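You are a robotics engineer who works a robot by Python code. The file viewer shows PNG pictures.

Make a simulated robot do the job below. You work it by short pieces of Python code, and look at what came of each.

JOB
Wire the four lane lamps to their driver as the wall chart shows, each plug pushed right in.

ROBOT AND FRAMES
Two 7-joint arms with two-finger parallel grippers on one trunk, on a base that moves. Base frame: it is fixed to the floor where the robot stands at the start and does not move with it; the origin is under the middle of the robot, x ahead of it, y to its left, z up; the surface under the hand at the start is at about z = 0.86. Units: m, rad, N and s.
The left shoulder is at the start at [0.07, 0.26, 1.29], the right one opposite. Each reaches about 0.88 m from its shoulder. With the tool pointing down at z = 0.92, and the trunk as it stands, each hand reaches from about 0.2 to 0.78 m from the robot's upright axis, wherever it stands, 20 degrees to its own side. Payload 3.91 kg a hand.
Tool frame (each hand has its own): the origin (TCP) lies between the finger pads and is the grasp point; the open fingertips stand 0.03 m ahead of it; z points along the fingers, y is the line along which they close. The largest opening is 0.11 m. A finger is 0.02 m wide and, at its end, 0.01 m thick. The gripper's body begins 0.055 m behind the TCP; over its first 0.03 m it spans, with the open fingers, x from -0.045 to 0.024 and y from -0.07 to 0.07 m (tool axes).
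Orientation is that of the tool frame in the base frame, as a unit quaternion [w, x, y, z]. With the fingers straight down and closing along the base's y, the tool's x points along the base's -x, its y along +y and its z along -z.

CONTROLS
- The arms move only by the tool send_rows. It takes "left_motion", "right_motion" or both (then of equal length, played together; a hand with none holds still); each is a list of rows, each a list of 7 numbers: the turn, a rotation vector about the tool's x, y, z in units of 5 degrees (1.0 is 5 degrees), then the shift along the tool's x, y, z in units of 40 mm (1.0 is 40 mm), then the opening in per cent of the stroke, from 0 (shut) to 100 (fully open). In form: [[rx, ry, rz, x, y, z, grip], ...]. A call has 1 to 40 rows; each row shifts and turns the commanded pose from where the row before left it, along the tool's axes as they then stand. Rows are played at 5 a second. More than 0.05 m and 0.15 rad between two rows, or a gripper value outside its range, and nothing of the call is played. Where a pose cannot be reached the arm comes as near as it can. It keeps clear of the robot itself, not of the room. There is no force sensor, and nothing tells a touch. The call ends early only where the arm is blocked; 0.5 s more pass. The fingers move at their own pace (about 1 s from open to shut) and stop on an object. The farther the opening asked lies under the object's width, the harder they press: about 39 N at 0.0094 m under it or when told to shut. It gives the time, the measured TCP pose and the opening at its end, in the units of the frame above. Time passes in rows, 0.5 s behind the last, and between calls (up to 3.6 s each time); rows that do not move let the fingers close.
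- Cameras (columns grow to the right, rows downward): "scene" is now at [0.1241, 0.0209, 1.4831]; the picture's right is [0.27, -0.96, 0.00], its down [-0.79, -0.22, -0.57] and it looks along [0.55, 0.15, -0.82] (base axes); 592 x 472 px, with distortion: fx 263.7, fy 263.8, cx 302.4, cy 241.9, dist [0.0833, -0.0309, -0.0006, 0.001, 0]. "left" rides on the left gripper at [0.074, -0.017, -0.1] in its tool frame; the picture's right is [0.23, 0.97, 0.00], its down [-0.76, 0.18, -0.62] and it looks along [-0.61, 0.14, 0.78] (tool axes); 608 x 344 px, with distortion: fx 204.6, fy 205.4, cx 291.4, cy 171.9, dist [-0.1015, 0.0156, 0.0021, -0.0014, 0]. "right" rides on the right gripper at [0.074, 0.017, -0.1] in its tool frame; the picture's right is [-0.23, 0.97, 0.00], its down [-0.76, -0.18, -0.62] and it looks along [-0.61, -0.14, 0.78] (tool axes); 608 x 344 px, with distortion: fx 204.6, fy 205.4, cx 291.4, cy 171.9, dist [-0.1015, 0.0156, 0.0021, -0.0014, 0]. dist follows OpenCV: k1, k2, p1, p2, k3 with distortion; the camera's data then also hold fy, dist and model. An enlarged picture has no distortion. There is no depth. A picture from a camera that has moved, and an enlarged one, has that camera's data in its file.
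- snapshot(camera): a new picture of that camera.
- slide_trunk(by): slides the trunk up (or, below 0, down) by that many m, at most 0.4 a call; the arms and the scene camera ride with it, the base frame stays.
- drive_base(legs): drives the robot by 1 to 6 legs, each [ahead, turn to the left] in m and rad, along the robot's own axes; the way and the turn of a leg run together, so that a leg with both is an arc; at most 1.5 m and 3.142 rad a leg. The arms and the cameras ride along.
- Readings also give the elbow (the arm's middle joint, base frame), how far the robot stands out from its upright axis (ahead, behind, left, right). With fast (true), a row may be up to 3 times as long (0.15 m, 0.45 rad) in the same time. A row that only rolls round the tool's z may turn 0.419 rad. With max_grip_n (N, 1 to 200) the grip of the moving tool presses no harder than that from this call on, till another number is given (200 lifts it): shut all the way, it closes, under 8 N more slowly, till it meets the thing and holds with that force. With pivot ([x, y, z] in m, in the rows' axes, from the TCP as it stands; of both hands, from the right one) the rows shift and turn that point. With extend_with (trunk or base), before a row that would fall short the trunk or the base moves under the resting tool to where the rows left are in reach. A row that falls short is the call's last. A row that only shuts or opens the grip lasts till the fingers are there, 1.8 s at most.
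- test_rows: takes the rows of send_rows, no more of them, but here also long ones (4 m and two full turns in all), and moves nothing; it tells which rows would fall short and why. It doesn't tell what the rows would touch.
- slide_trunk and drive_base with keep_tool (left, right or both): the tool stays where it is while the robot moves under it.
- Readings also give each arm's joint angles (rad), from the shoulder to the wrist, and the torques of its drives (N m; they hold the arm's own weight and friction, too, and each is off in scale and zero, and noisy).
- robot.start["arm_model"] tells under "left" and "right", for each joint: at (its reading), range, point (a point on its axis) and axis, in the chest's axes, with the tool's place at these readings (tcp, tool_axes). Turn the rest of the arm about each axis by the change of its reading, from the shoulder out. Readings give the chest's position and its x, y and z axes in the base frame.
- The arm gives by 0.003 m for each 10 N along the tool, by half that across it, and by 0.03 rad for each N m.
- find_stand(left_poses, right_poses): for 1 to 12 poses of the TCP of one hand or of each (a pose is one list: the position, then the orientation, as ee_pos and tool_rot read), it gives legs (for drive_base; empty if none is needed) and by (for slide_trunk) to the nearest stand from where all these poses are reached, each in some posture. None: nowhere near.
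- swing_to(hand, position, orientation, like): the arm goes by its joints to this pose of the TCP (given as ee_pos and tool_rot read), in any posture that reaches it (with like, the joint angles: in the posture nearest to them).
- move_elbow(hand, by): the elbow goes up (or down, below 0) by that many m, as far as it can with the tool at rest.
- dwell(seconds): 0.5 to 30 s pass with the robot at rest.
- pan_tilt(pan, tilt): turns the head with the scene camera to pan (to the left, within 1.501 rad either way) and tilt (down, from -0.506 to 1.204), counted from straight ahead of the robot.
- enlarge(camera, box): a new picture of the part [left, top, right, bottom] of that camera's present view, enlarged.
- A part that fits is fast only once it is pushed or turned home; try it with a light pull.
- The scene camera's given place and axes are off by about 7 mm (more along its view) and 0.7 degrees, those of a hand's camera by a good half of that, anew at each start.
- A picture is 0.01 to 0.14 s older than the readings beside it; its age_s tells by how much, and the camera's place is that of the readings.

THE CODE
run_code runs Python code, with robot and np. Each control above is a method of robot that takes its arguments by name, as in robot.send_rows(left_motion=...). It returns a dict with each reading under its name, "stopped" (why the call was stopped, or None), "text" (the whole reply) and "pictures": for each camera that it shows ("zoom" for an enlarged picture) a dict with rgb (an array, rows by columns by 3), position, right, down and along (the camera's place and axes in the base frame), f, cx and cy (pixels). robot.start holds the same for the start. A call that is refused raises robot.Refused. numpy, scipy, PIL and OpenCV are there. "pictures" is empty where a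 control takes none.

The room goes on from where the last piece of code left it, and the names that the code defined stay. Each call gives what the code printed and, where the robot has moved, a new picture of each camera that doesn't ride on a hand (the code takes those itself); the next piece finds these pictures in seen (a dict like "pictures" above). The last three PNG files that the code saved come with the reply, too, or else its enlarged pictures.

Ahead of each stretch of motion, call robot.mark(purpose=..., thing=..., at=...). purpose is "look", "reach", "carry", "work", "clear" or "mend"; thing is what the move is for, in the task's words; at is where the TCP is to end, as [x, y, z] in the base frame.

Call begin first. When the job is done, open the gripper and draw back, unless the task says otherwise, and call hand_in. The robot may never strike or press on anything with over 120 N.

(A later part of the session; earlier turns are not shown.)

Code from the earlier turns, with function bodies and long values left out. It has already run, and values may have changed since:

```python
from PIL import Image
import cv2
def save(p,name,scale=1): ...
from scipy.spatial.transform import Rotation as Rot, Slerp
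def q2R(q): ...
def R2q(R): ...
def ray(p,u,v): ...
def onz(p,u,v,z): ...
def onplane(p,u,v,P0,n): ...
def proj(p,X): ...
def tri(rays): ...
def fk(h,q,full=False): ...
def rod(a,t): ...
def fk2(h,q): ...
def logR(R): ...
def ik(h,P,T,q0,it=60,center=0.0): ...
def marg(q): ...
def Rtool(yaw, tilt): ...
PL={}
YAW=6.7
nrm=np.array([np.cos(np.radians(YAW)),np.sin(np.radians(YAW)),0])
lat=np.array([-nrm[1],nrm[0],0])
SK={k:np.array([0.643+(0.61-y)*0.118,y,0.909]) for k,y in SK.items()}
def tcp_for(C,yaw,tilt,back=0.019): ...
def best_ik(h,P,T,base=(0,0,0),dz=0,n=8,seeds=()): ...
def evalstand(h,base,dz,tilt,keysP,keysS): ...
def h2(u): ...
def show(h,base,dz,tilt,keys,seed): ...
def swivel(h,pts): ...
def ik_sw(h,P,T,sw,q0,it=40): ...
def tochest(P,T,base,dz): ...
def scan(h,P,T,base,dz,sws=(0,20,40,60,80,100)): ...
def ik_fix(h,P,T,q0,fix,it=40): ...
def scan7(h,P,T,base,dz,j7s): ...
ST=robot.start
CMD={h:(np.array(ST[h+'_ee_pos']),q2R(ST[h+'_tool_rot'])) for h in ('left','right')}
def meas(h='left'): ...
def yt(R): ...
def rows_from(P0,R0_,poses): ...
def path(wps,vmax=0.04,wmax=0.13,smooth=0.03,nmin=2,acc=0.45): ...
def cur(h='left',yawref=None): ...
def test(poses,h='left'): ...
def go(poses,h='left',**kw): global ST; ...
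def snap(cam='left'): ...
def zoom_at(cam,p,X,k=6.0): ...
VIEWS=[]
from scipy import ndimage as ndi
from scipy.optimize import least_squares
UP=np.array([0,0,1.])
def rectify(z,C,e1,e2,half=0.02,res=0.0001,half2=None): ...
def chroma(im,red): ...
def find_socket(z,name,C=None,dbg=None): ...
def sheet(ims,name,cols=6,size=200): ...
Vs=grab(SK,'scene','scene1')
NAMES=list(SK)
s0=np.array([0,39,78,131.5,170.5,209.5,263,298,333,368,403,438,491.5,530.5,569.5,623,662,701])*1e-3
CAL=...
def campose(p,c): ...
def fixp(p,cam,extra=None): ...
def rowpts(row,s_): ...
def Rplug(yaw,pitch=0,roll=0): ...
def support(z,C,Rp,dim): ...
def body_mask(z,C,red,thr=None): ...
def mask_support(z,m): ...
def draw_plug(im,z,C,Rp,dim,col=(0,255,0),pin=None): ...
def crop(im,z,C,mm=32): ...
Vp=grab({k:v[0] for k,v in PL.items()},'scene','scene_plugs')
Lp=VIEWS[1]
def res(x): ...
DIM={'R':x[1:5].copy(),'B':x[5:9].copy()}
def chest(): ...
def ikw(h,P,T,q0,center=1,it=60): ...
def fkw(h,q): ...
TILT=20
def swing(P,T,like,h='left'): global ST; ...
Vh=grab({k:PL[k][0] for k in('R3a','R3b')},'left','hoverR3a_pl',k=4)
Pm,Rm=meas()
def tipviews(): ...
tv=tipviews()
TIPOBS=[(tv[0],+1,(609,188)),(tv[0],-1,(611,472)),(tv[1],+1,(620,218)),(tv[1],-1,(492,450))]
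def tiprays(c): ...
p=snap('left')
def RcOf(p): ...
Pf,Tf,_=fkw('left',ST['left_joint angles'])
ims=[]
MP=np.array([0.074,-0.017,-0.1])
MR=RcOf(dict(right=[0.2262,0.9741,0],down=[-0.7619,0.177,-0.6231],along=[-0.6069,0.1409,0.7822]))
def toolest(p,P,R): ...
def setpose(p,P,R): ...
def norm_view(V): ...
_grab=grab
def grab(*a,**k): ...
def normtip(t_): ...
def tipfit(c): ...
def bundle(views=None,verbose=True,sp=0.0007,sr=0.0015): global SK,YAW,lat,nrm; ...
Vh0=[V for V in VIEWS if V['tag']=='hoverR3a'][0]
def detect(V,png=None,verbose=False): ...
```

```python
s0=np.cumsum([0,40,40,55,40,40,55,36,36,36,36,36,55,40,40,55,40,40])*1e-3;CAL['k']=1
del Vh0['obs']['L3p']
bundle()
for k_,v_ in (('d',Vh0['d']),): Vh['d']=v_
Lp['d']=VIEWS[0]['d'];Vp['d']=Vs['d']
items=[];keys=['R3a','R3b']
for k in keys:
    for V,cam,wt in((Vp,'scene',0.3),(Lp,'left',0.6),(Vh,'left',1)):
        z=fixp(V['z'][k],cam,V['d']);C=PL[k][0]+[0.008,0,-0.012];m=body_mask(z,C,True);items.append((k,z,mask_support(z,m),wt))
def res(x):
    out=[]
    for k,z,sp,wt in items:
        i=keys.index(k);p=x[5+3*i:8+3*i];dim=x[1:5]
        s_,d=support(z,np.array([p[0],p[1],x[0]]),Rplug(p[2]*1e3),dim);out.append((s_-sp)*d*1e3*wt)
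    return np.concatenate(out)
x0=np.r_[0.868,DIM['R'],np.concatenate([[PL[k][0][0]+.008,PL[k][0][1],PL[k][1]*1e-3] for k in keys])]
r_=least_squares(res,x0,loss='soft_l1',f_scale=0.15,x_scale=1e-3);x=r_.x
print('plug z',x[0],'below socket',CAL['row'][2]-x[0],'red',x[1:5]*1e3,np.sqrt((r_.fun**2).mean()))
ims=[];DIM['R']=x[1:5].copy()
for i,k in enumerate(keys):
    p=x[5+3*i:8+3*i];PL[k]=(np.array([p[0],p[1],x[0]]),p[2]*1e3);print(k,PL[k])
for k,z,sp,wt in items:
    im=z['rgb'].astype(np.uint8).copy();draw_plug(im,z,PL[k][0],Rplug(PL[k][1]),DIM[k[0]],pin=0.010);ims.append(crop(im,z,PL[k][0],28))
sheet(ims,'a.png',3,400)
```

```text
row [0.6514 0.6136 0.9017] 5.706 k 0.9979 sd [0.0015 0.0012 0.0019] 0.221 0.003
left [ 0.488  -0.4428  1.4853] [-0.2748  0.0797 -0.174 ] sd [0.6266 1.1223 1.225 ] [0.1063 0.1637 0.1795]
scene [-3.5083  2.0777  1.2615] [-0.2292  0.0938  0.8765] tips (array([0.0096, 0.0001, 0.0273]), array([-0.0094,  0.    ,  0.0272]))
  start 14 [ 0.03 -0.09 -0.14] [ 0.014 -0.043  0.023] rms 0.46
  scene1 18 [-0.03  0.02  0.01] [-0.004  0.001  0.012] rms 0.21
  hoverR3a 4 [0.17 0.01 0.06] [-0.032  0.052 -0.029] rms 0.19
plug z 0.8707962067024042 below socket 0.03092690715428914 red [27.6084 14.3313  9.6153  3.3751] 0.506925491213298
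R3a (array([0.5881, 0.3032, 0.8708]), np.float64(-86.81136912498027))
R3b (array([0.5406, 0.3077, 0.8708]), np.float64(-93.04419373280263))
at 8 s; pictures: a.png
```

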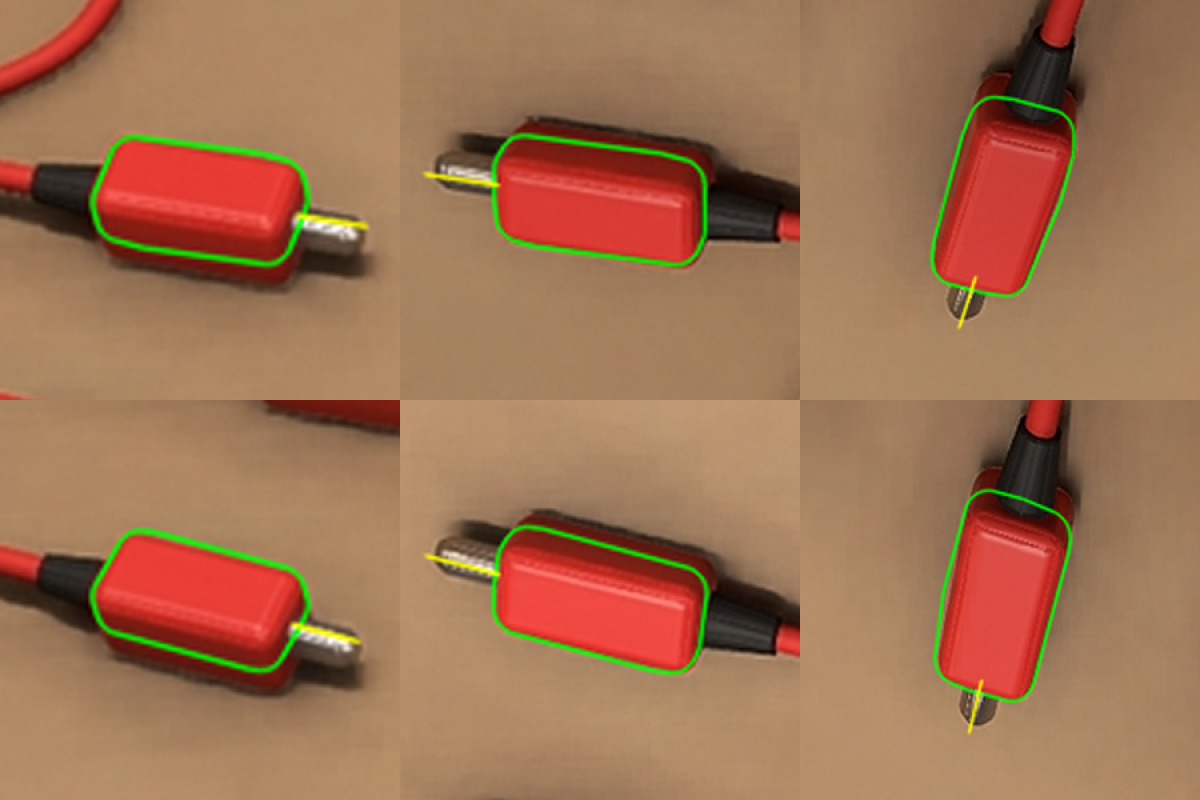

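```python
ang=np.radians(np.arange(0,360,0.5));DIRS=np.stack([np.cos(ang),np.sin(ang)],1)
PIN={'R':(0.0095,0.00275),'B':(0.014,0.00175)}
def lin(im,red):
    f=im.astype(np.float32)
    return f[...,0]-1.35*f[...,1] if red else f[...,2]-0.72*f[...,0]
def contour(z,C,Rp,dim,step=0.0008):
    sup,d=support(z,C,Rp,dim);sp=(np.roll(sup,-1)-np.roll(sup,1))/(2*np.radians(0.5))
    pts=DIRS*sup[:,None]+np.stack([-DIRS[:,1],DIRS[:,0]],1)*sp[:,None];pts=np.vstack([pts,pts[:1]])
    S=np.r_[0,np.cumsum(np.linalg.norm(np.diff(pts,axis=0),axis=1))];u=np.arange(0,S[-1],step/d)
    P_=np.stack([np.interp(u,S,pts[:,i]) for i in(0,1)],1)
    n=DIRS[np.argmax(P_@DIRS.T-sup,1)];return P_,n,d
def nxy(z,X):
    Y=(np.array(X)-z['position'])@np.column_stack([z['right'],z['down'],z['along']]);return Y[...,:2]/Y[...,2:]
def segdist(P_,a,b):
    t=np.clip((P_-a)@(b-a)/((b-a)@(b-a)),0,1);return np.linalg.norm(P_-a-t[:,None]*(b-a),axis=1)
def edges(z,C,Rp,kind,rng_mm=2.0,occl=None):
    dim=DIM[kind];P_,n,d=contour(z,C,Rp,dim);ax=Rp[:,0]
    keep=segdist(P_,nxy(z,C-ax*dim[0]/2),nxy(z,C-ax*(dim[0]/2+0.03)))*d>0.0046
    keep&=segdist(P_,nxy(z,C+ax*dim[0]/2),nxy(z,C+ax*(dim[0]/2+PIN[kind][0])))*d>PIN[kind][1]+0.0006 if (C-z['position'])@ax<0.02 else True
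    if occl is not None:
        for poly in occl:
            pl=(poly*1e4).astype(np.float32).reshape(-1,1,2)
            keep&=np.array([cv2.pointPolygonTest(pl,(float(a*1e4),float(b*1e4)),True)<-0.0007/d*1e4 for a,b in P_])
    L=lin(z['rgb'],kind=='R');ppm=z['f']/d*1e-3;out=[]
    t=np.arange(-rng_mm*ppm-4,rng_mm*ppm+4,0.25)
    for p,nn in zip(P_[keep],n[keep]):
        uv=p*z['f']+[z['cx'],z['cy']];xs=uv[0]+t*nn[0];ys=uv[1]+t*nn[1]
        if xs.min()<1 or ys.min()<1 or xs.max()>L.shape[1]-2 or ys.max()>L.shape[0]-2: continue
        pr=ndi.map_coordinates(L,[ys,xs],order=1);thr=24
        cr=np.nonzero((pr[:-1]>=thr)&(pr[1:]<thr))[0];cr=cr[(cr>=12)&(cr<len(t)-13)]
        cr=[c for c in cr if pr[c+4:c+13].max()<thr and pr[c-10:c].min()>thr]
        if not cr: continue
        c=min(cr,key=lambda c:abs(t[c]));hi=pr[c-10];lo=pr[c+10];mid=(hi+lo)/2
        seg=pr[c-10:c+11];j=np.nonzero((seg[:-1]>=mid)&(seg[1:]<mid))[0]
        if len(j)==0: continue
        j=j[-1];tt=t[c-10+j]+0.25*(seg[j]-mid)/(seg[j]-seg[j+1]);out.append(p+nn*tt/z['f'])
    return np.array(out).reshape(-1,2)
def eres(z,E,C,Rp,dim):
    sup,d=support(z,C,Rp,dim);return (E@DIRS.T-sup).max(1)*d*1e3
def draw_plug(z,C,Rp,kind,E=None,mm=26,size=400,marks=()):
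    uv=proj(z,C);d=(C-z['position'])@z['along'];r_=z['f']/d*mm*1e-3;sc=size/2/r_
    M=np.array([[sc,0,size/2-uv[0]*sc],[0,sc,size/2-uv[1]*sc]]);im=cv2.warpAffine(z['rgb'].astype(np.uint8),M,(size,size),flags=cv2.INTER_CUBIC)
    T_=lambda xy:((xy*z['f']+[z['cx'],z['cy']])*sc+M[:,2])
    P_,n,_=contour(z,C,Rp,DIM[kind],0.0004)
    for p in T_(P_)[::2]: cv2.circle(im,tuple((p*16).astype(int).tolist()),8,(0,255,0),-1,cv2.LINE_AA,4)
    if E is not None:
        for p in T_(E): cv2.circle(im,tuple((p*16).astype(int).tolist()),12,(255,255,255),-1,cv2.LINE_AA,4)
    lp,rp=PIN[kind];c=C+Rp[:,0]*(DIM[kind][0]/2+lp-rp);dd=(c-z['position'])@z['along']
    cv2.circle(im,tuple((T_(nxy(z,c))*16).astype(int).tolist()),int(rp/dd*z['f']*sc*16),(255,255,0),1,cv2.LINE_AA,4)
    for X in marks: cv2.drawMarker(im,tuple(np.round(T_(nxy(z,X))).astype(int).tolist()),(0,255,255),0,9,1)
    return np.ascontiguousarray(im[::-1,::-1]) if z['down']@UP>0 else im
DIM['R']=np.array([0.028,0.014,0.014,0.002]);DIM['B']=DIM['R'].copy()
x=np.r_[0.869,DIM['R'],np.concatenate([[PL[k][0][0],PL[k][0][1],PL[k][1]*1e-3] for k in keys])]
def pose_of(x,k):
    i=keys.index(k);p=x[5+3*i:8+3*i];return np.array([p[0],p[1],x[0]]),Rplug(p[2]*1e3)
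for rg in(2.5,1.5,1.0):
    Es=[edges(z,*pose_of(x,k),'R',rg) for k,z,sp,wt in items]
    f=lambda x:np.concatenate([eres(z,E,*pose_of(x,k),x[1:5])*wt for (k,z,sp,wt),E in zip(items,Es)])
    r_=least_squares(lambda y:f(y*1e-3),x*1e3,loss='soft_l1',f_scale=0.1,diff_step=1e-5);x=r_.x*1e-3;DIM['R']=x[1:5].copy()
    print('plug z',x[0],'below socket',CAL['row'][2]-x[0],'red',x[1:5]*1e3,np.sqrt((r_.fun**2).mean()),x[5:]*1e3)
sheet([draw_plug(z,*pose_of(x,k),'R',E) for (k,z,sp,wt),E in zip(items,Es)],'a.png',3,400)
```

```text
plug z 0.8685757753620045 below socket 0.03314733849468887 red [27.6144 13.7355 13.9251  2.9555] 0.058293893247619105 [588.368  303.429  -87.3561 540.733  308.0282 -92.59  ]
plug z 0.8685724183388513 below socket 0.033150695517842 red [27.623  13.7373 13.9385  2.9749] 0.05693633781641686 [588.3697 303.4241 -87.3559 540.7328 308.0281 -92.5914]
plug z 0.8685717540553441 below socket 0.0331513598013492 red [27.6237 13.7378 13.9393  2.9749] 0.057077990057499535 [588.369  303.4238 -87.3565 540.7326 308.0282 -92.5913]
at 8 s; pictures: a.png
```

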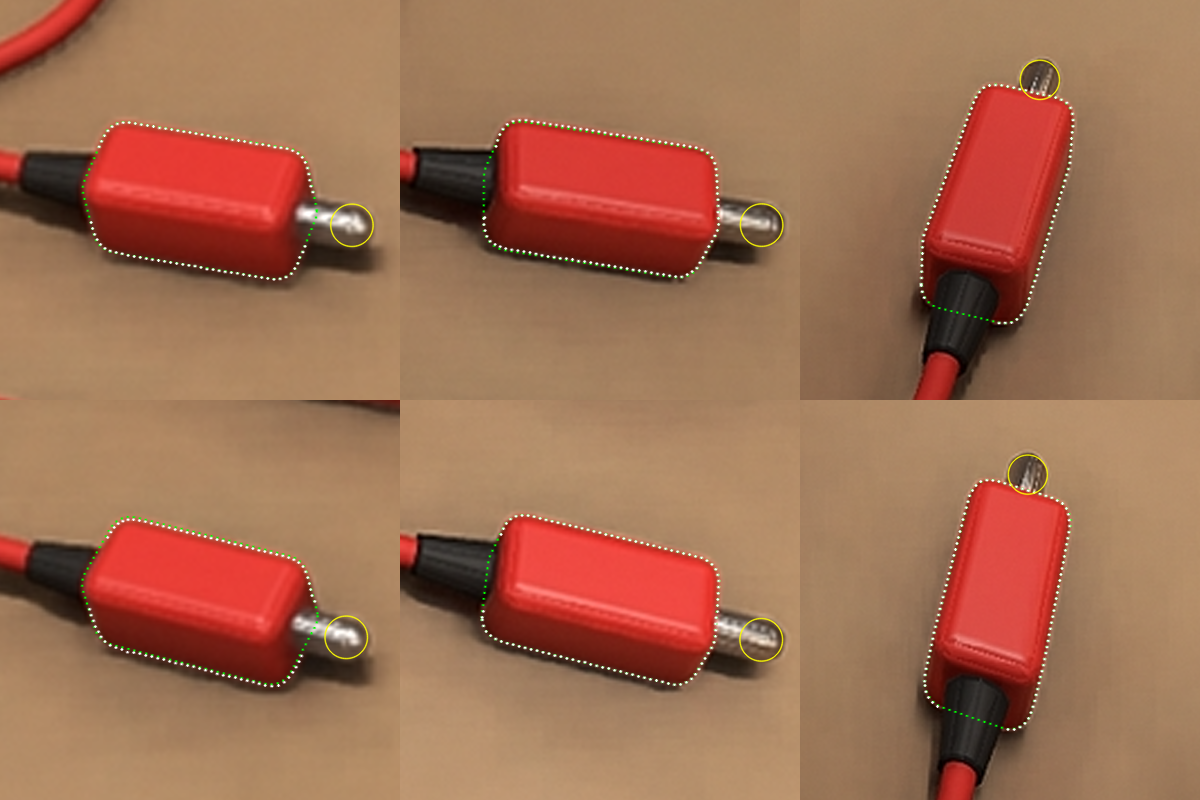

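```python
PIN['R']=(0.010,0.00275);DIM['B']=DIM['R'].copy()
for k in keys: C,Rp=pose_of(x,k);PL[k]=(C,float(np.degrees(np.arctan2(Rp[1,0],Rp[0,0]))))
def hd(yaw): return np.array([np.cos(np.radians(yaw)),np.sin(np.radians(yaw)),0])
def zplug(): return CAL['row'][2]-0.0331
def grasp_pose(C,yaw,tilt,clear=0.003):
    t=np.radians(tilt);down=0.0273*np.cos(t)+0.0095*np.sin(t)+clear-0.007;fw=0.0273*np.sin(t)+0.0015
    return C-hd(yaw)*fw+UP*down
C,yw=PL['R3a'];G=grasp_pose(C,yw,TILT);T=Rtool(yw,TILT)
w0=cur();w0[5]=30
ps=path([w0,[*(G-T[:,2]*0.028),yw,TILT,30]],vmax=0.02);print(len(ps))
go(ps)
V=grab(SK,'left','nearR3a');print(detect(V,None,True));save(V['full'],'l.png',2)
Vn=grab({k:PL[k][0] for k in('R3a','R3b')},'left','nearR3a_pl',k=4);save(Vn['z']['R3a'],'a.png',2)
```

```text
6
t 9.2 stopped None P [0.5877 0.3248 0.9205] err mm (world) [0.3 1.  0.7] rot err deg [-0.02 -0.2   0.01] open 0.0328 q [ 1.51  0.72 -1.94  1.31 -0.95  0.33  0.7 ] chest z 1.2915
L2o [-0.05  0.49 -0.1 ] 23.5 6.2 [-0.05 -0.39]
send [-0.07  0.69  0.15] 23.5 6.1 [-0.25 -0.3 ]
A [-0.09  0.88  0.37] 23.9 7.9 [-0.36 -0.22]
B [-0.11  1.13  0.5 ] 23.9 7.9 [-0.5  -0.23]
['L2o', 'send', 'A', 'B']
at 9 s; pictures: scene, l.png, a.png
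```

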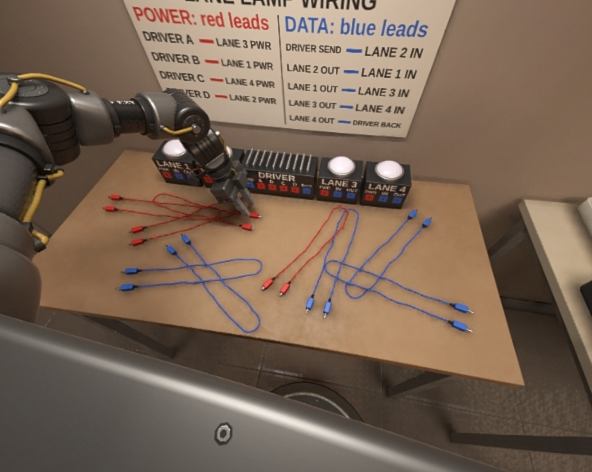

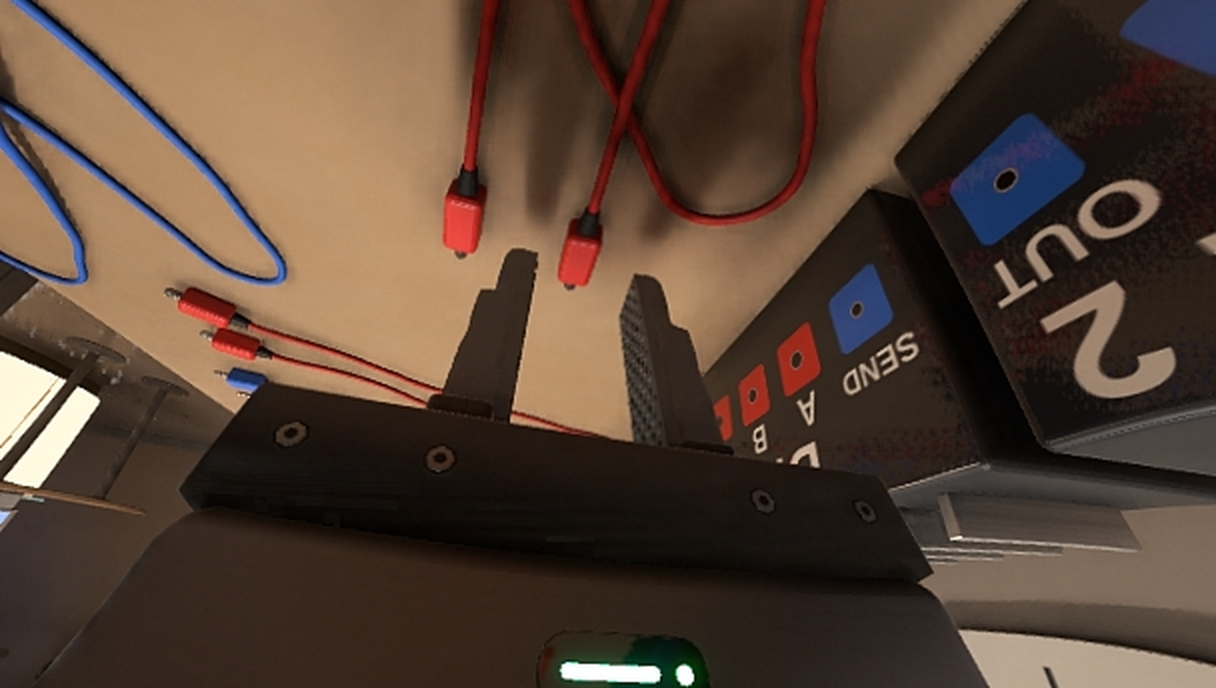

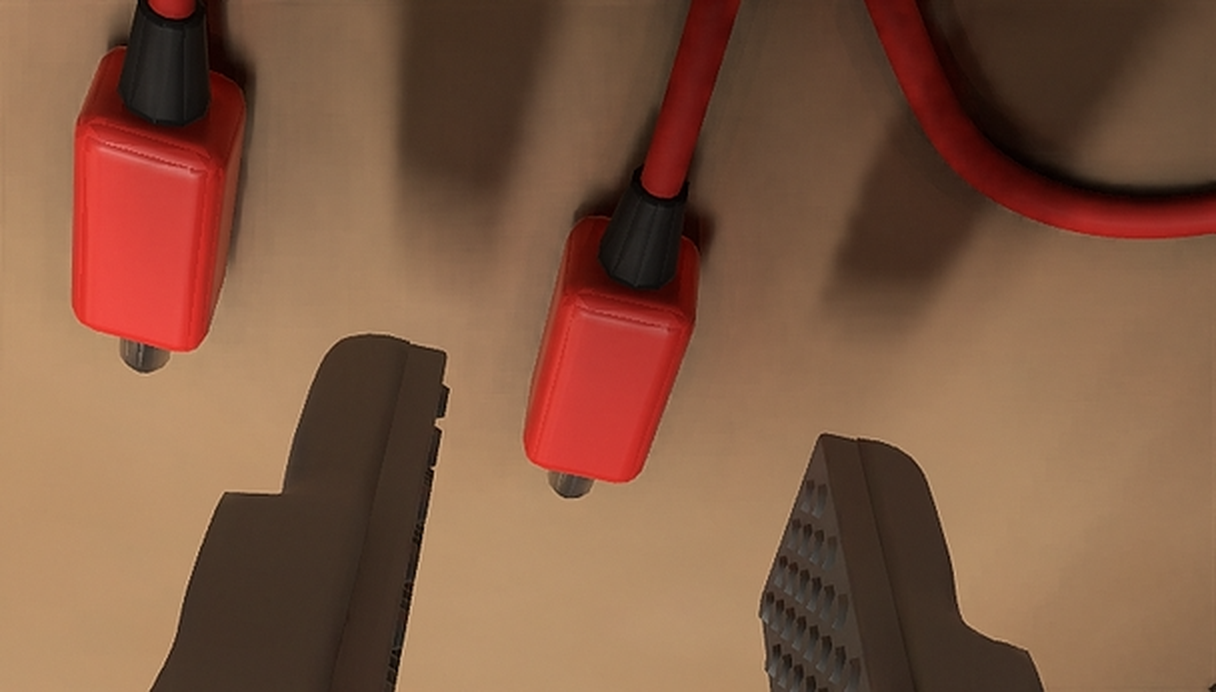

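```python
t3=dict(z=dict(Vn['z']['R3a']),w=ST['left_opening']/2,sg=-1);normtip(t3);t4=dict(t3);t4['sg']=1
TIPOBS=TIPOBS[:4]+[(t3,1,(446,350)),(t4,1,(821,432))]
def tipfit(c):
    o=tiprays(c);sg={s_:[t_['sg'] for t_,sx,_ in TIPOBS if sx==s_] for s_ in(1,-1)}
    A=[];b=[]
    for j,s_ in enumerate((1,-1)):
        for (o_,d),g in zip(o[s_],sg[s_]):
            M=np.eye(3)-np.outer(d,d);row=np.zeros((3,7));row[:,3*j:3*j+3]=M;row[:,6]=M[:,1]*g;A.append(row);b.append(M@o_)
    A=np.vstack(A);b=np.concatenate(b);x_=np.linalg.lstsq(A,b,rcond=None)[0];tipfit.info=(x_[6],np.abs(A@x_-b).max())
    return x_[:3],x_[3:6]
print(tipfit(CAL['left']),tipfit.info)
bundle();print(tipfit.info)
def fit_table_plug(V,k,C=None,yaw=None,freez=True,zkey=None,ranges=(3.5,2,1),occl=None):
    z=fixp(V['z'][zkey or k],V['cam'],V.get('d'));kind=k[0]
    C=np.array(PL[k][0] if C is None else C);yaw=PL[k][1] if yaw is None else yaw
    x=np.r_[C*1e3,yaw];x[2]=zplug()*1e3
    for rg in ranges:
        E=edges(z,x[:3]*1e-3,Rplug(x[3]),kind,rg,occl)
        f=lambda y:np.r_[eres(z,E,y[:3]*1e-3,Rplug(y[3]),DIM[kind]),(y[2]-zplug()*1e3)*(0.02 if freez else 5)]
        r_=least_squares(f,x,loss='soft_l1',f_scale=0.1,diff_step=1e-6);x=r_.x
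    return x[:3]*1e-3,x[3],np.sqrt((r_.fun[:-1]**2).mean()),draw_plug(z,x[:3]*1e-3,Rplug(x[3]),kind,E),len(E)
Vn['d']=V['d'];Vh['d']=Vh0['d'];print('zplug',zplug())
for k in('R3a','R3b'):
    for VV in(Vh,Vn):
        for fz in(True,False): o=fit_table_plug(VV,k,freez=fz);print(k,VV['tag'],fz,o[0],round(o[1],2),round(o[2],3),o[4])
```

```text
(array([0.0086, 0.0003, 0.0295]), array([-0.0108,  0.0003,  0.0293])) (np.float64(0.0009232092364736391), np.float64(0.00019589911989303238))
row [0.6503 0.6153 0.9017] 5.926 k 0.9996 sd [0.0014 0.0011 0.0016] 0.206 0.0025
left [ 0.3058 -0.5208  0.3024] [-0.204   0.1932 -0.3233] sd [0.6034 1.1024 1.2008] [0.0864 0.1522 0.1714]
scene [-2.2466  2.1033  0.5164] [-0.1965 -0.0238  0.6944] tips (array([0.0095, 0.0001, 0.0287]), array([-0.0099,  0.0002,  0.0286]))
  start 14 [ 0.34  0.13 -0.03] [-0.013 -0.011  0.004] rms 0.46
  scene1 18 [-0.02  0.02  0.  ] [-0.003 -0.     0.01 ] rms 0.21
  hoverR3a 4 [ 0.11 -0.03  0.07] [-0.081  0.087 -0.06 ] rms 0.29
  nearR3a 4 [-0.18  0.13  0.28] [ 0.059 -0.043  0.032] rms 0.27
(np.float64(0.0009276894984532256), np.float64(9.123452447218697e-05))
zplug 0.8686158674715426
R3a hoverR3a_pl True [0.5881 0.3046 0.869 ] -87.15 0.037 92
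R3a hoverR3a_pl False [0.5882 0.3043 0.8686] -87.34 0.049 92
R3a nearR3a_pl True [0.5882 0.305  0.8694] -87.28 0.047 85
R3a nearR3a_pl False [0.5883 0.3041 0.8686] -87.39 0.075 85
R3b hoverR3a_pl True [0.5406 0.3093 0.8693] -92.25 0.033 94
R3b hoverR3a_pl False [0.5405 0.3087 0.8686] -92.19 0.049 94
R3b nearR3a_pl True [0.5408 0.3092 0.8693] -92.29 0.051 88
R3b nearR3a_pl False [0.5406 0.3085 0.8686] -92.09 0.071 88
at 9 s; pictures: none, as the robot has not moved
```

```python
def truepose(V):
    o,Rc=campose(V['full'],CAL['left']+V.get('d',np.zeros(6)))
    om,Rm_=campose(dict(position=MP,right=MR[:,0],down=MR[:,1],along=MR[:,2]),CAL['left'])
    R=Rc@Rm_.T;return o-R@om,R
def grasp_pose(C,yaw,tilt,clear=0.0025):
    t=np.radians(tilt);down=0.0295*np.cos(t)+0.0098*np.sin(t)+clear-0.007;fw=0.0295*np.sin(t)+0.0015
    return C-hd(yaw)*fw+UP*down
for VV in(Vh0,V):
    Pt,Rt=truepose(VV);print(Pt,yt(Rt))
print(CMD['left'][0],yt(CMD['left'][1]))
C,yw=fit_table_plug(Vn,'R3a',freez=False)[:2];PL['R3a']=(C,yw)
off=Pt-CMD['left'][0];G=grasp_pose(C,yw,TILT)-off*0.7;print(off,G)
robot.mark(purpose='reach',thing='red lead, plug for DRIVER A',at=[float(v) for v in G])
ps=path([cur(),[*G,yw,TILT,30]],vmax=0.012)
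ps+=[(ps[-1][0],ps[-1][1],0.)]
go(ps)
V=grab(SK,'left','gripR3a');print(detect(V,None,True))
Vg=grab({'R3a':C},'left','gripR3a_pl',k=5);save(Vg['z']['R3a'],'a.png',2)
```

```text
[0.5682 0.3452 0.9946] (np.float64(-87.73314798986603), np.float64(20.160806287484807), np.float64(0.04793644070519141))
[0.588  0.3239 0.9208] (np.float64(-87.40999364347786), np.float64(20.04265420728367), np.float64(-0.047845687859943725))
[0.5874 0.3238 0.9198] (np.float64(-87.35647905199211), np.float64(19.999999999999996), np.float64(0.0))
[0.0005 0.0001 0.001 ] [0.5874 0.3156 0.8945]
t 11.0 stopped None P [0.5878 0.3159 0.8946] err mm (world) [0.4 0.3 0.1] rot err deg [-0.03 -0.2  -0.02] open 0.0129 q [ 1.46  0.69 -1.93  1.28 -0.91  0.31  0.69] chest z 1.2915
L2o [ 0.06 -0.58 -0.12] 21.6 6.1 [0.42 0.6 ]
send [ 0.03 -0.29 -0.05] 23.6 6.1 [-0.19 -0.17]
A [ 0.01 -0.06  0.06] 23.9 7.9 [-0.3  -0.12]
B [-0.02  0.18  0.14] 22.1 7.9 [-1.21  1.45]
['L2o', 'send', 'A', 'B']
at 11 s; pictures: scene, a.png
```

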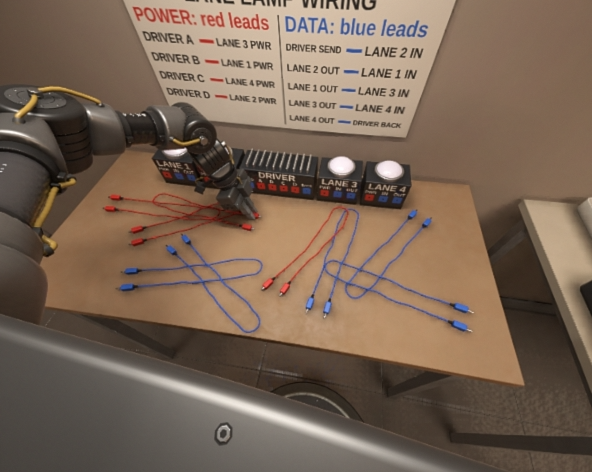

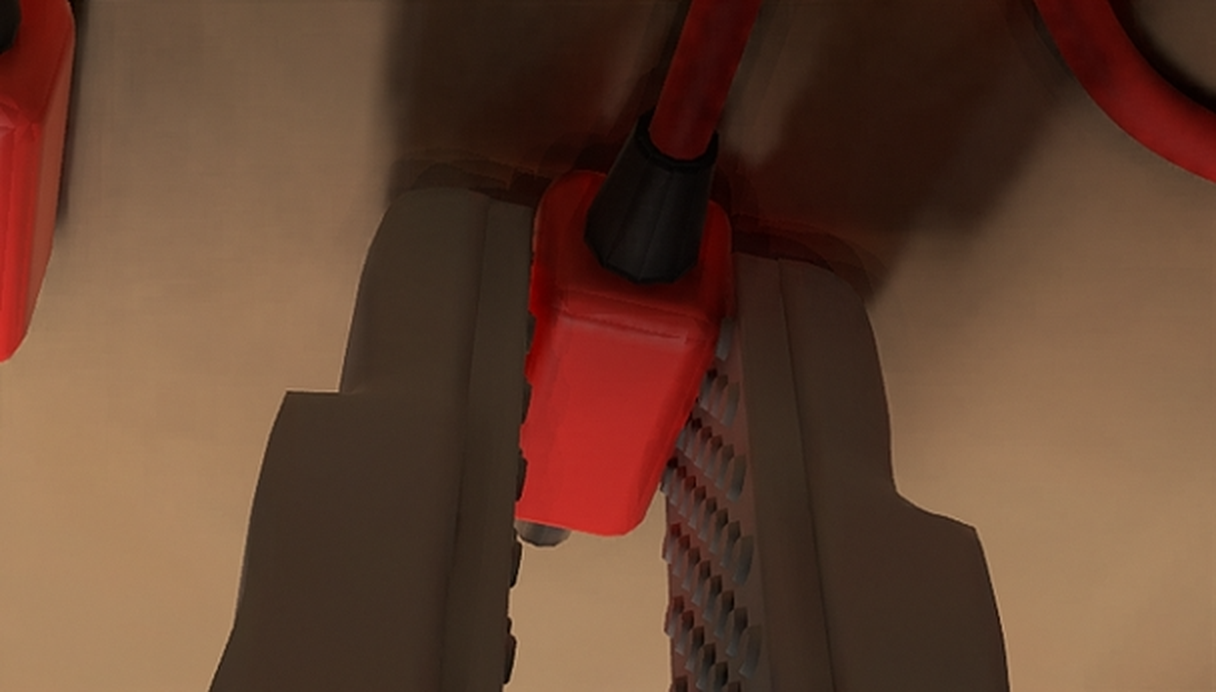

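```python
bundle(verbose=False);Vg['d']=V['d']
def handpic(V,key):
    z=dict(V['z'][key]);setpose(z,np.zeros(3),np.eye(3));return fixp(z,'left')
def finger_occl(z,w):
    X=np.array([[x_,y_,z_] for x_ in(-0.0102,0.0102) for y_ in(-w-0.012,-w+0.0004) for z_ in(-0.04,0.03)])
    xy=nxy(z,X);h_=cv2.convexHull((xy*1e4).astype(np.float32))[:,0]/1e4;return [h_]
def Rin(tilt,pitch=0,yaw=0): return Rtool(0,tilt).T@Rplug(yaw,pitch)
def fit_inhand(V,key,kind,C0,tilt,pitch0=0,sx=1.0,sz=0.3,sp=1.0,ranges=(2.0,1.0)):
    z=handpic(V,key);Rt=Rtool(0,tilt);oc=finger_occl(z,0.0068)
    x=np.array([0,0,0,pitch0,0.]);pose=lambda y:(C0+Rt.T@y[:3]*1e-3,Rin(tilt,y[3],y[4]))
    for rg in ranges:
        E=edges(z,*pose(x),kind,rg,oc)
        f=lambda y:np.r_[eres(z,E,*pose(y),DIM[kind])*0.5,y[0]/sx*0.1,y[1]/0.3*0.1,y[2]/sz*0.1,(y[3]-pitch0)/sp*0.1,y[4]/0.5*0.1]
        r_=least_squares(f,x,loss='soft_l1',f_scale=0.1,diff_step=None);x=r_.x
    C,Rp=pose(x);print('in hand shift fwd/left/up mm, pitch, yaw',x.round(2),'rms',(2*np.sqrt((r_.fun[:-5]**2).mean())).round(3),'n',len(E),'C',(C*1e3).round(2))
    return C,Rp,x,draw_plug(z,C,Rp,kind,E,mm=22,size=600)[::-1,::-1]
Pt,Rt=truepose(V);C0=Rt.T@(C-Pt);print(C0,yt(Rt));C0[1]=0
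Ch,Rh,xh,im=fit_inhand(Vg,'R3a','R',C0,TILT);Image.fromarray(im).save('a.png')
def ins_pose(sock,Ch,Rh,gap):
    """TCP pose with the body's front face 'gap' before the socket face"""
    R=Rplug(YAW)@Rh.T;return SK[sock]-nrm*(0.014+gap)-R@Ch,R
Pi,Ri=ins_pose('A',Ch,Rh,0.022);print(Pi,yt(Ri))
w0=cur();yi,ti,_=yt(Ri)
ps=path([w0,[w0[0]-0.003,w0[1],w0[2]+0.04,w0[3]+8,TILT,0],[*(Pi-nrm*0.02+UP*0.008),yi-10,ti,0],[*Pi,yi,ti,0]],smooth=0.02);print(len(ps),test(ps))
```

```text
[-0.0018  0.0003  0.029 ] (np.float64(-87.3602889365906), np.float64(20.045270009737337), np.float64(-0.008813845840691243))
in hand shift fwd/left/up mm, pitch, yaw [-0.14  0.09  0.12  1.33 -0.86] rms 0.251 n 44 C [-1.7   0.09 28.83]
[0.6355 0.3057 0.9284] (np.float64(6.779964088921229), np.float64(18.669886835224148), np.float64(0.020025353521229566))
15 every row is in reach
at 11 s; pictures: scene, a.png
```

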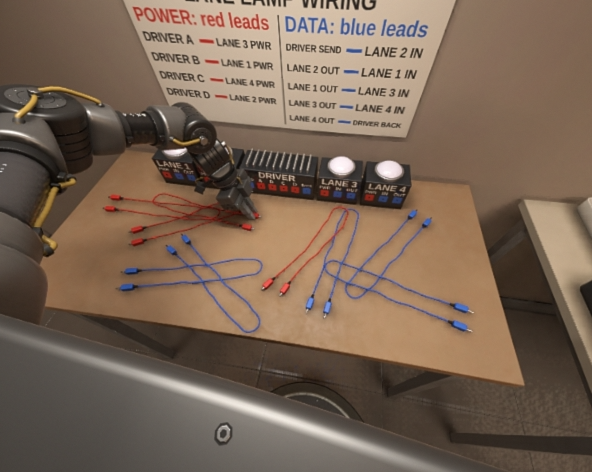

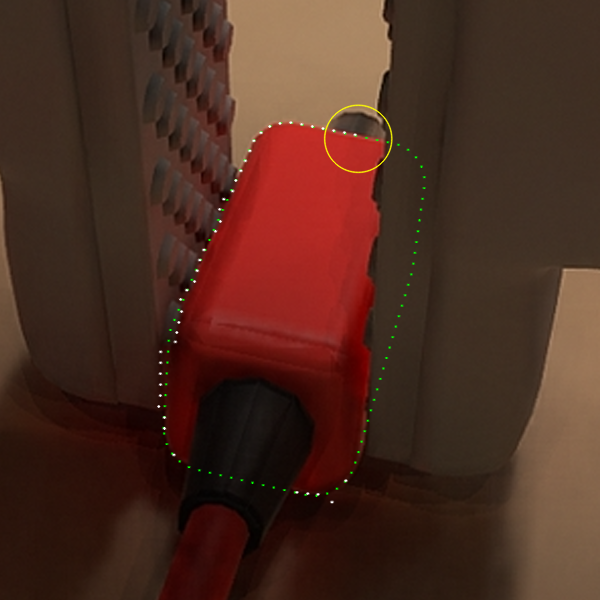

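```python
items=[(k,fixp(VV['z'][k],cam,dd),wt) for k in keys for VV,cam,dd,wt in((Vp,'scene',Vs['d'],0.3),(Lp,'left',VIEWS[0]['d'],0.6),(Vh,'left',Vh0['d'],1),(Vn,'left',[V_ for V_ in VIEWS if V_['tag']=='nearR3a'][0]['d'],1))]
x=np.r_[zplug(),DIM['R'],np.concatenate([[PL[k][0][0],PL[k][0][1],PL[k][1]*1e-3] for k in keys]),0,np.zeros(8)]
def zsh(z,y):
    z=dict(z);z['position']=z['position']+z['right']*y[0]+z['down']*y[1];return z
for rg in(2.5,1.0):
    Es=[edges(z,*pose_of(x,k),'R',rg) for k,z,wt in items]
    def f(x):
        out=[]
        for i,((k,z,wt),E) in enumerate(zip(items,Es)):
            C_,Rp=pose_of(x,k);d=(C_-z['position'])@z['along'];j=i%4
            out.append((eres(zsh(z,x[12+2*j:14+2*j]),E,C_,Rp,x[1:5])-x[11]*1e3*d/z['f']*1e3)*wt)
        return np.r_[np.concatenate(out),x[12:]*1e3*0.3]
    r_=least_squares(lambda y:f(y*1e-3),x*1e3,loss='soft_l1',f_scale=0.1);x=r_.x*1e-3
    print('plug z',x[0],'below socket',CAL['row'][2]-x[0],'red',x[1:5]*1e3,'px bias',x[11]*1e3,np.sqrt((r_.fun**2).mean()),x[12:]*1e3)
DIM['R']=x[1:5].copy();DIM['B']=DIM['R'].copy()
ims=[draw_plug(zsh(z,x[12+2*(i%4):14+2*(i%4)]),pose_of(x,k)[0],pose_of(x,k)[1],'R',None,mm=26,size=500) for i,(k,z,wt) in enumerate(items) if i%4>0]
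sheet(ims,'a.png',3,500)
```

```text
plug z 0.867984842370368 below socket 0.03364287110462261 red [28.0712 14.0831 14.527   3.18  ] px bias -0.48510723761332325 0.03804781294625197 [ 0.6527  0.2086 -0.5842 -0.4655 -0.0058  0.3062  0.0216  0.0256]
plug z 0.8679895694270976 below socket 0.033638144047893004 red [28.0803 14.0876 14.5399  3.1943] px bias -0.4870660187565039 0.037452742414898 [ 0.6526  0.2099 -0.5868 -0.468  -0.0094  0.3139  0.0182  0.0314]
at 11 s; pictures: a.png
```

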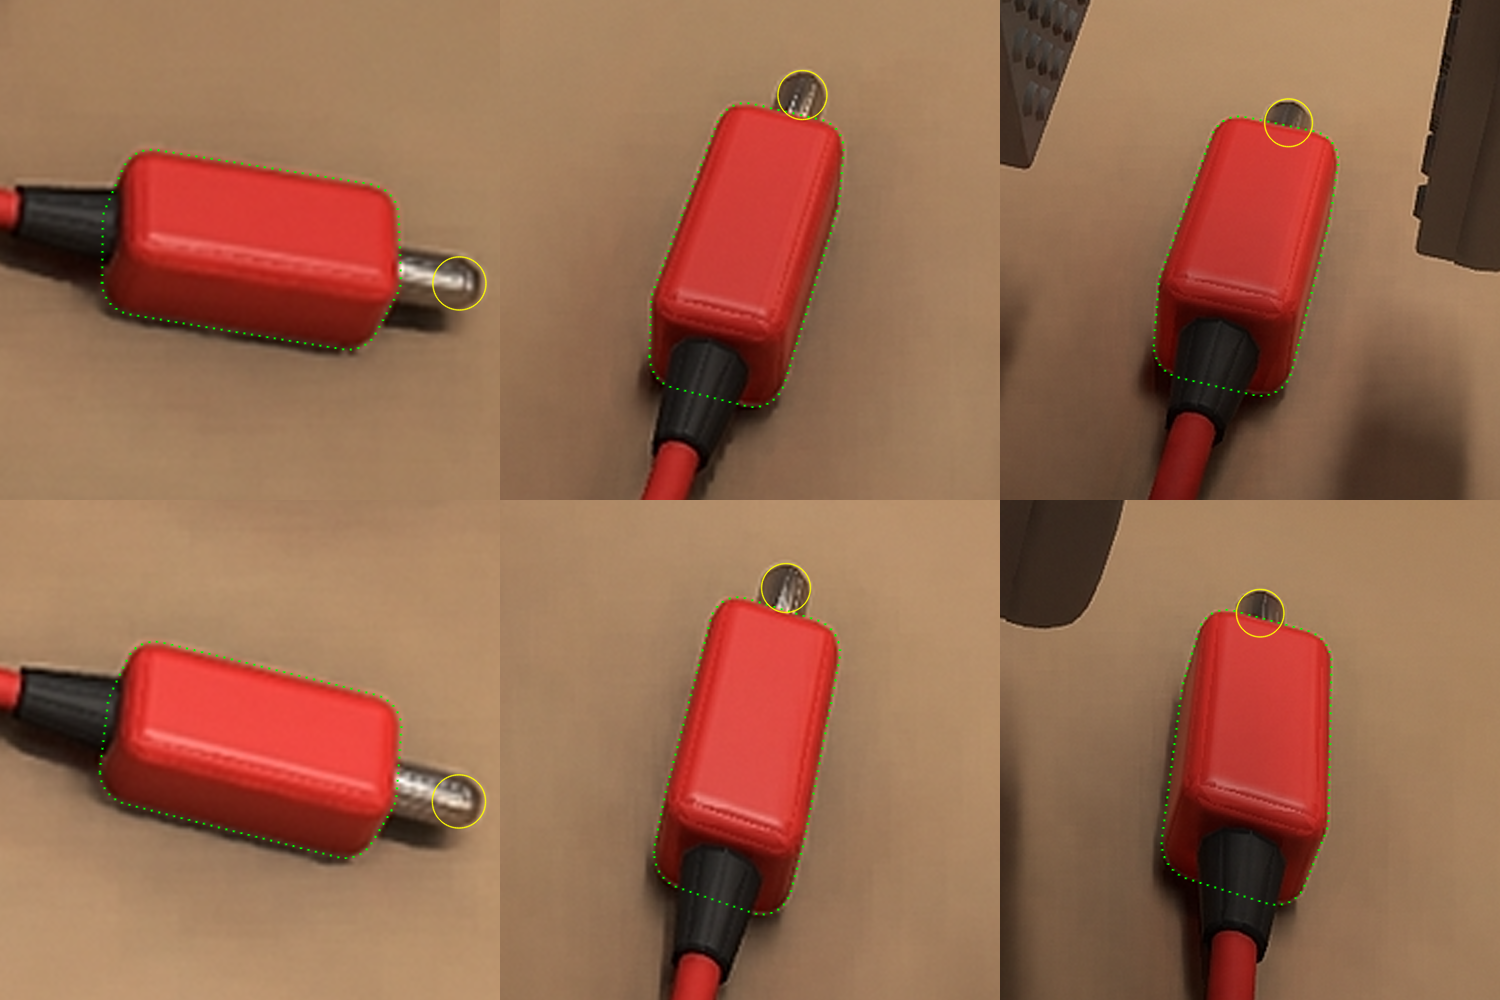

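```python
DIM['R']=np.array([0.028,0.014,0.0141,0.003]);DIM['B']=DIM['R'].copy()
def eres(z,E,C,Rp,dim):
    sup,d=support(z,C,Rp,dim);return ((E@DIRS.T-sup).max(1)+0.4/z['f'])*d*1e3
def fit_inhand(V,key,kind,C0,tilt,pitch0=0,sx=1.0,sz=0.3,sp=0.3,ranges=(2.0,1.0)):
    z=handpic(V,key);Rt=Rtool(0,tilt);oc=finger_occl(z,0.0068)
    x=np.array([0,0,0,pitch0,0.]);pose=lambda y:(C0+Rt.T@y[:3]*1e-3,Rin(tilt,y[3],y[4]))
    for rg in ranges:
        E=edges(z,*pose(x),kind,rg,oc)
        f=lambda y:np.r_[np.arctan(eres(z,E,*pose(y),DIM[kind])/0.15)*0.15/0.3,y[0]/sx,y[1]/0.2,y[2]/sz,(y[3]-pitch0)/sp,y[4]/0.2]
        r_=least_squares(f,x);x=r_.x
    C,Rp=pose(x);print('in hand shift fwd/left/up mm, pitch, yaw',x.round(2),'med',np.median(np.abs(eres(z,E,C,Rp,DIM[kind]))).round(3),'n',len(E),'C',(C*1e3).round(2))
    return C,Rp,x,np.ascontiguousarray(draw_plug(z,C,Rp,kind,E,mm=22,size=600)[::-1,::-1])
Ch,Rh,xh,im0=fit_inhand(Vg,'R3a','R',C0,TILT)
Pi,Ri=ins_pose('A',Ch,Rin(TILT),0.022);yi,ti,_=yt(Ri);w0=cur()
ps=path([w0,[w0[0]-0.003,w0[1],w0[2]+0.04,w0[3]+8,TILT,0],[*(Pi-nrm*0.02+UP*0.008),yi-10,ti,0],[*Pi,yi,ti,0]],smooth=0.02)
robot.mark(purpose='carry',thing='red lead, plug for DRIVER A',at=[float(v) for v in Pi])
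go(ps)
V=grab(SK,'left','standA');print(detect(V,'b.png',True));save(V['full'],'l.png',2)
Pt,Rt=V['P'],V['R'];Vq=grab({'R3a':Pt+Rt@Ch},'left','standA_pl',k=5)
Ch2,Rh2,xh2,im1=fit_inhand(Vq,'R3a','R',Ch,TILT,sp=2);sheet([im0,im1],'a.png',2,600)
```

```text
in hand shift fwd/left/up mm, pitch, yaw [ 0.13 -0.04  0.01  0.02 -0.01] med 0.087 n 44 C [-1.92 -0.04 29.03]
t 14.5 stopped None P [0.6348 0.3059 0.9295] err mm (world) [ 0.2 -0.   1.3] rot err deg [-0.1   0.05  0.12] open 0.0129 q [ 1.41  0.64 -1.67  1.45 -1.13 -0.37  2.42] chest z 1.289
L1p [ 0.14 -1.36  0.88] 24.2 7.9 [ 0.92 -0.27]
L1i [ 0.13 -1.25  0.79] 23.4 6.3 [ 0.87 -0.19]
L1o [ 0.13 -1.22  0.79] 23.5 6.4 [ 0.81 -0.22]
L2p [ 0.11 -1.1   0.68] 24.2 7.9 [ 0.77 -0.39]
L2i [ 0.11 -1.02  0.72] 23.6 6.3 [ 0.45 -0.12]
L2o [ 0.1  -0.93  0.55] 23.6 6.3 [ 0.32 -0.24]
B [ 0.07 -0.67  0.37] 24.0 7.9 [ 0.03 -0.15]
C [ 0.06 -0.61  0.31] 24.0 7.9 [-0.06 -0.14]
D [ 0.05 -0.53  0.3 ] 24.0 7.9 [-0.17 -0.15]
back [ 0.05 -0.48  0.25] 23.7 6.2 [-0.19 -0.14]
L3p [ 0.04 -0.42  0.12] 24.4 7.9 [-0.79  0.18]
['L1p', 'L1i', 'L1o', 'L2p', 'L2i', 'L2o', 'B', 'C', 'D', 'back', 'L3p']
in hand shift fwd/left/up mm, pitch, yaw [-0.02 -0.02 -0.05  0.11 -0.02] med 0.118 n 38 C [-1.89 -0.06 29.07]
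at 15 s; pictures: scene, b.png, l.png, a.png
```

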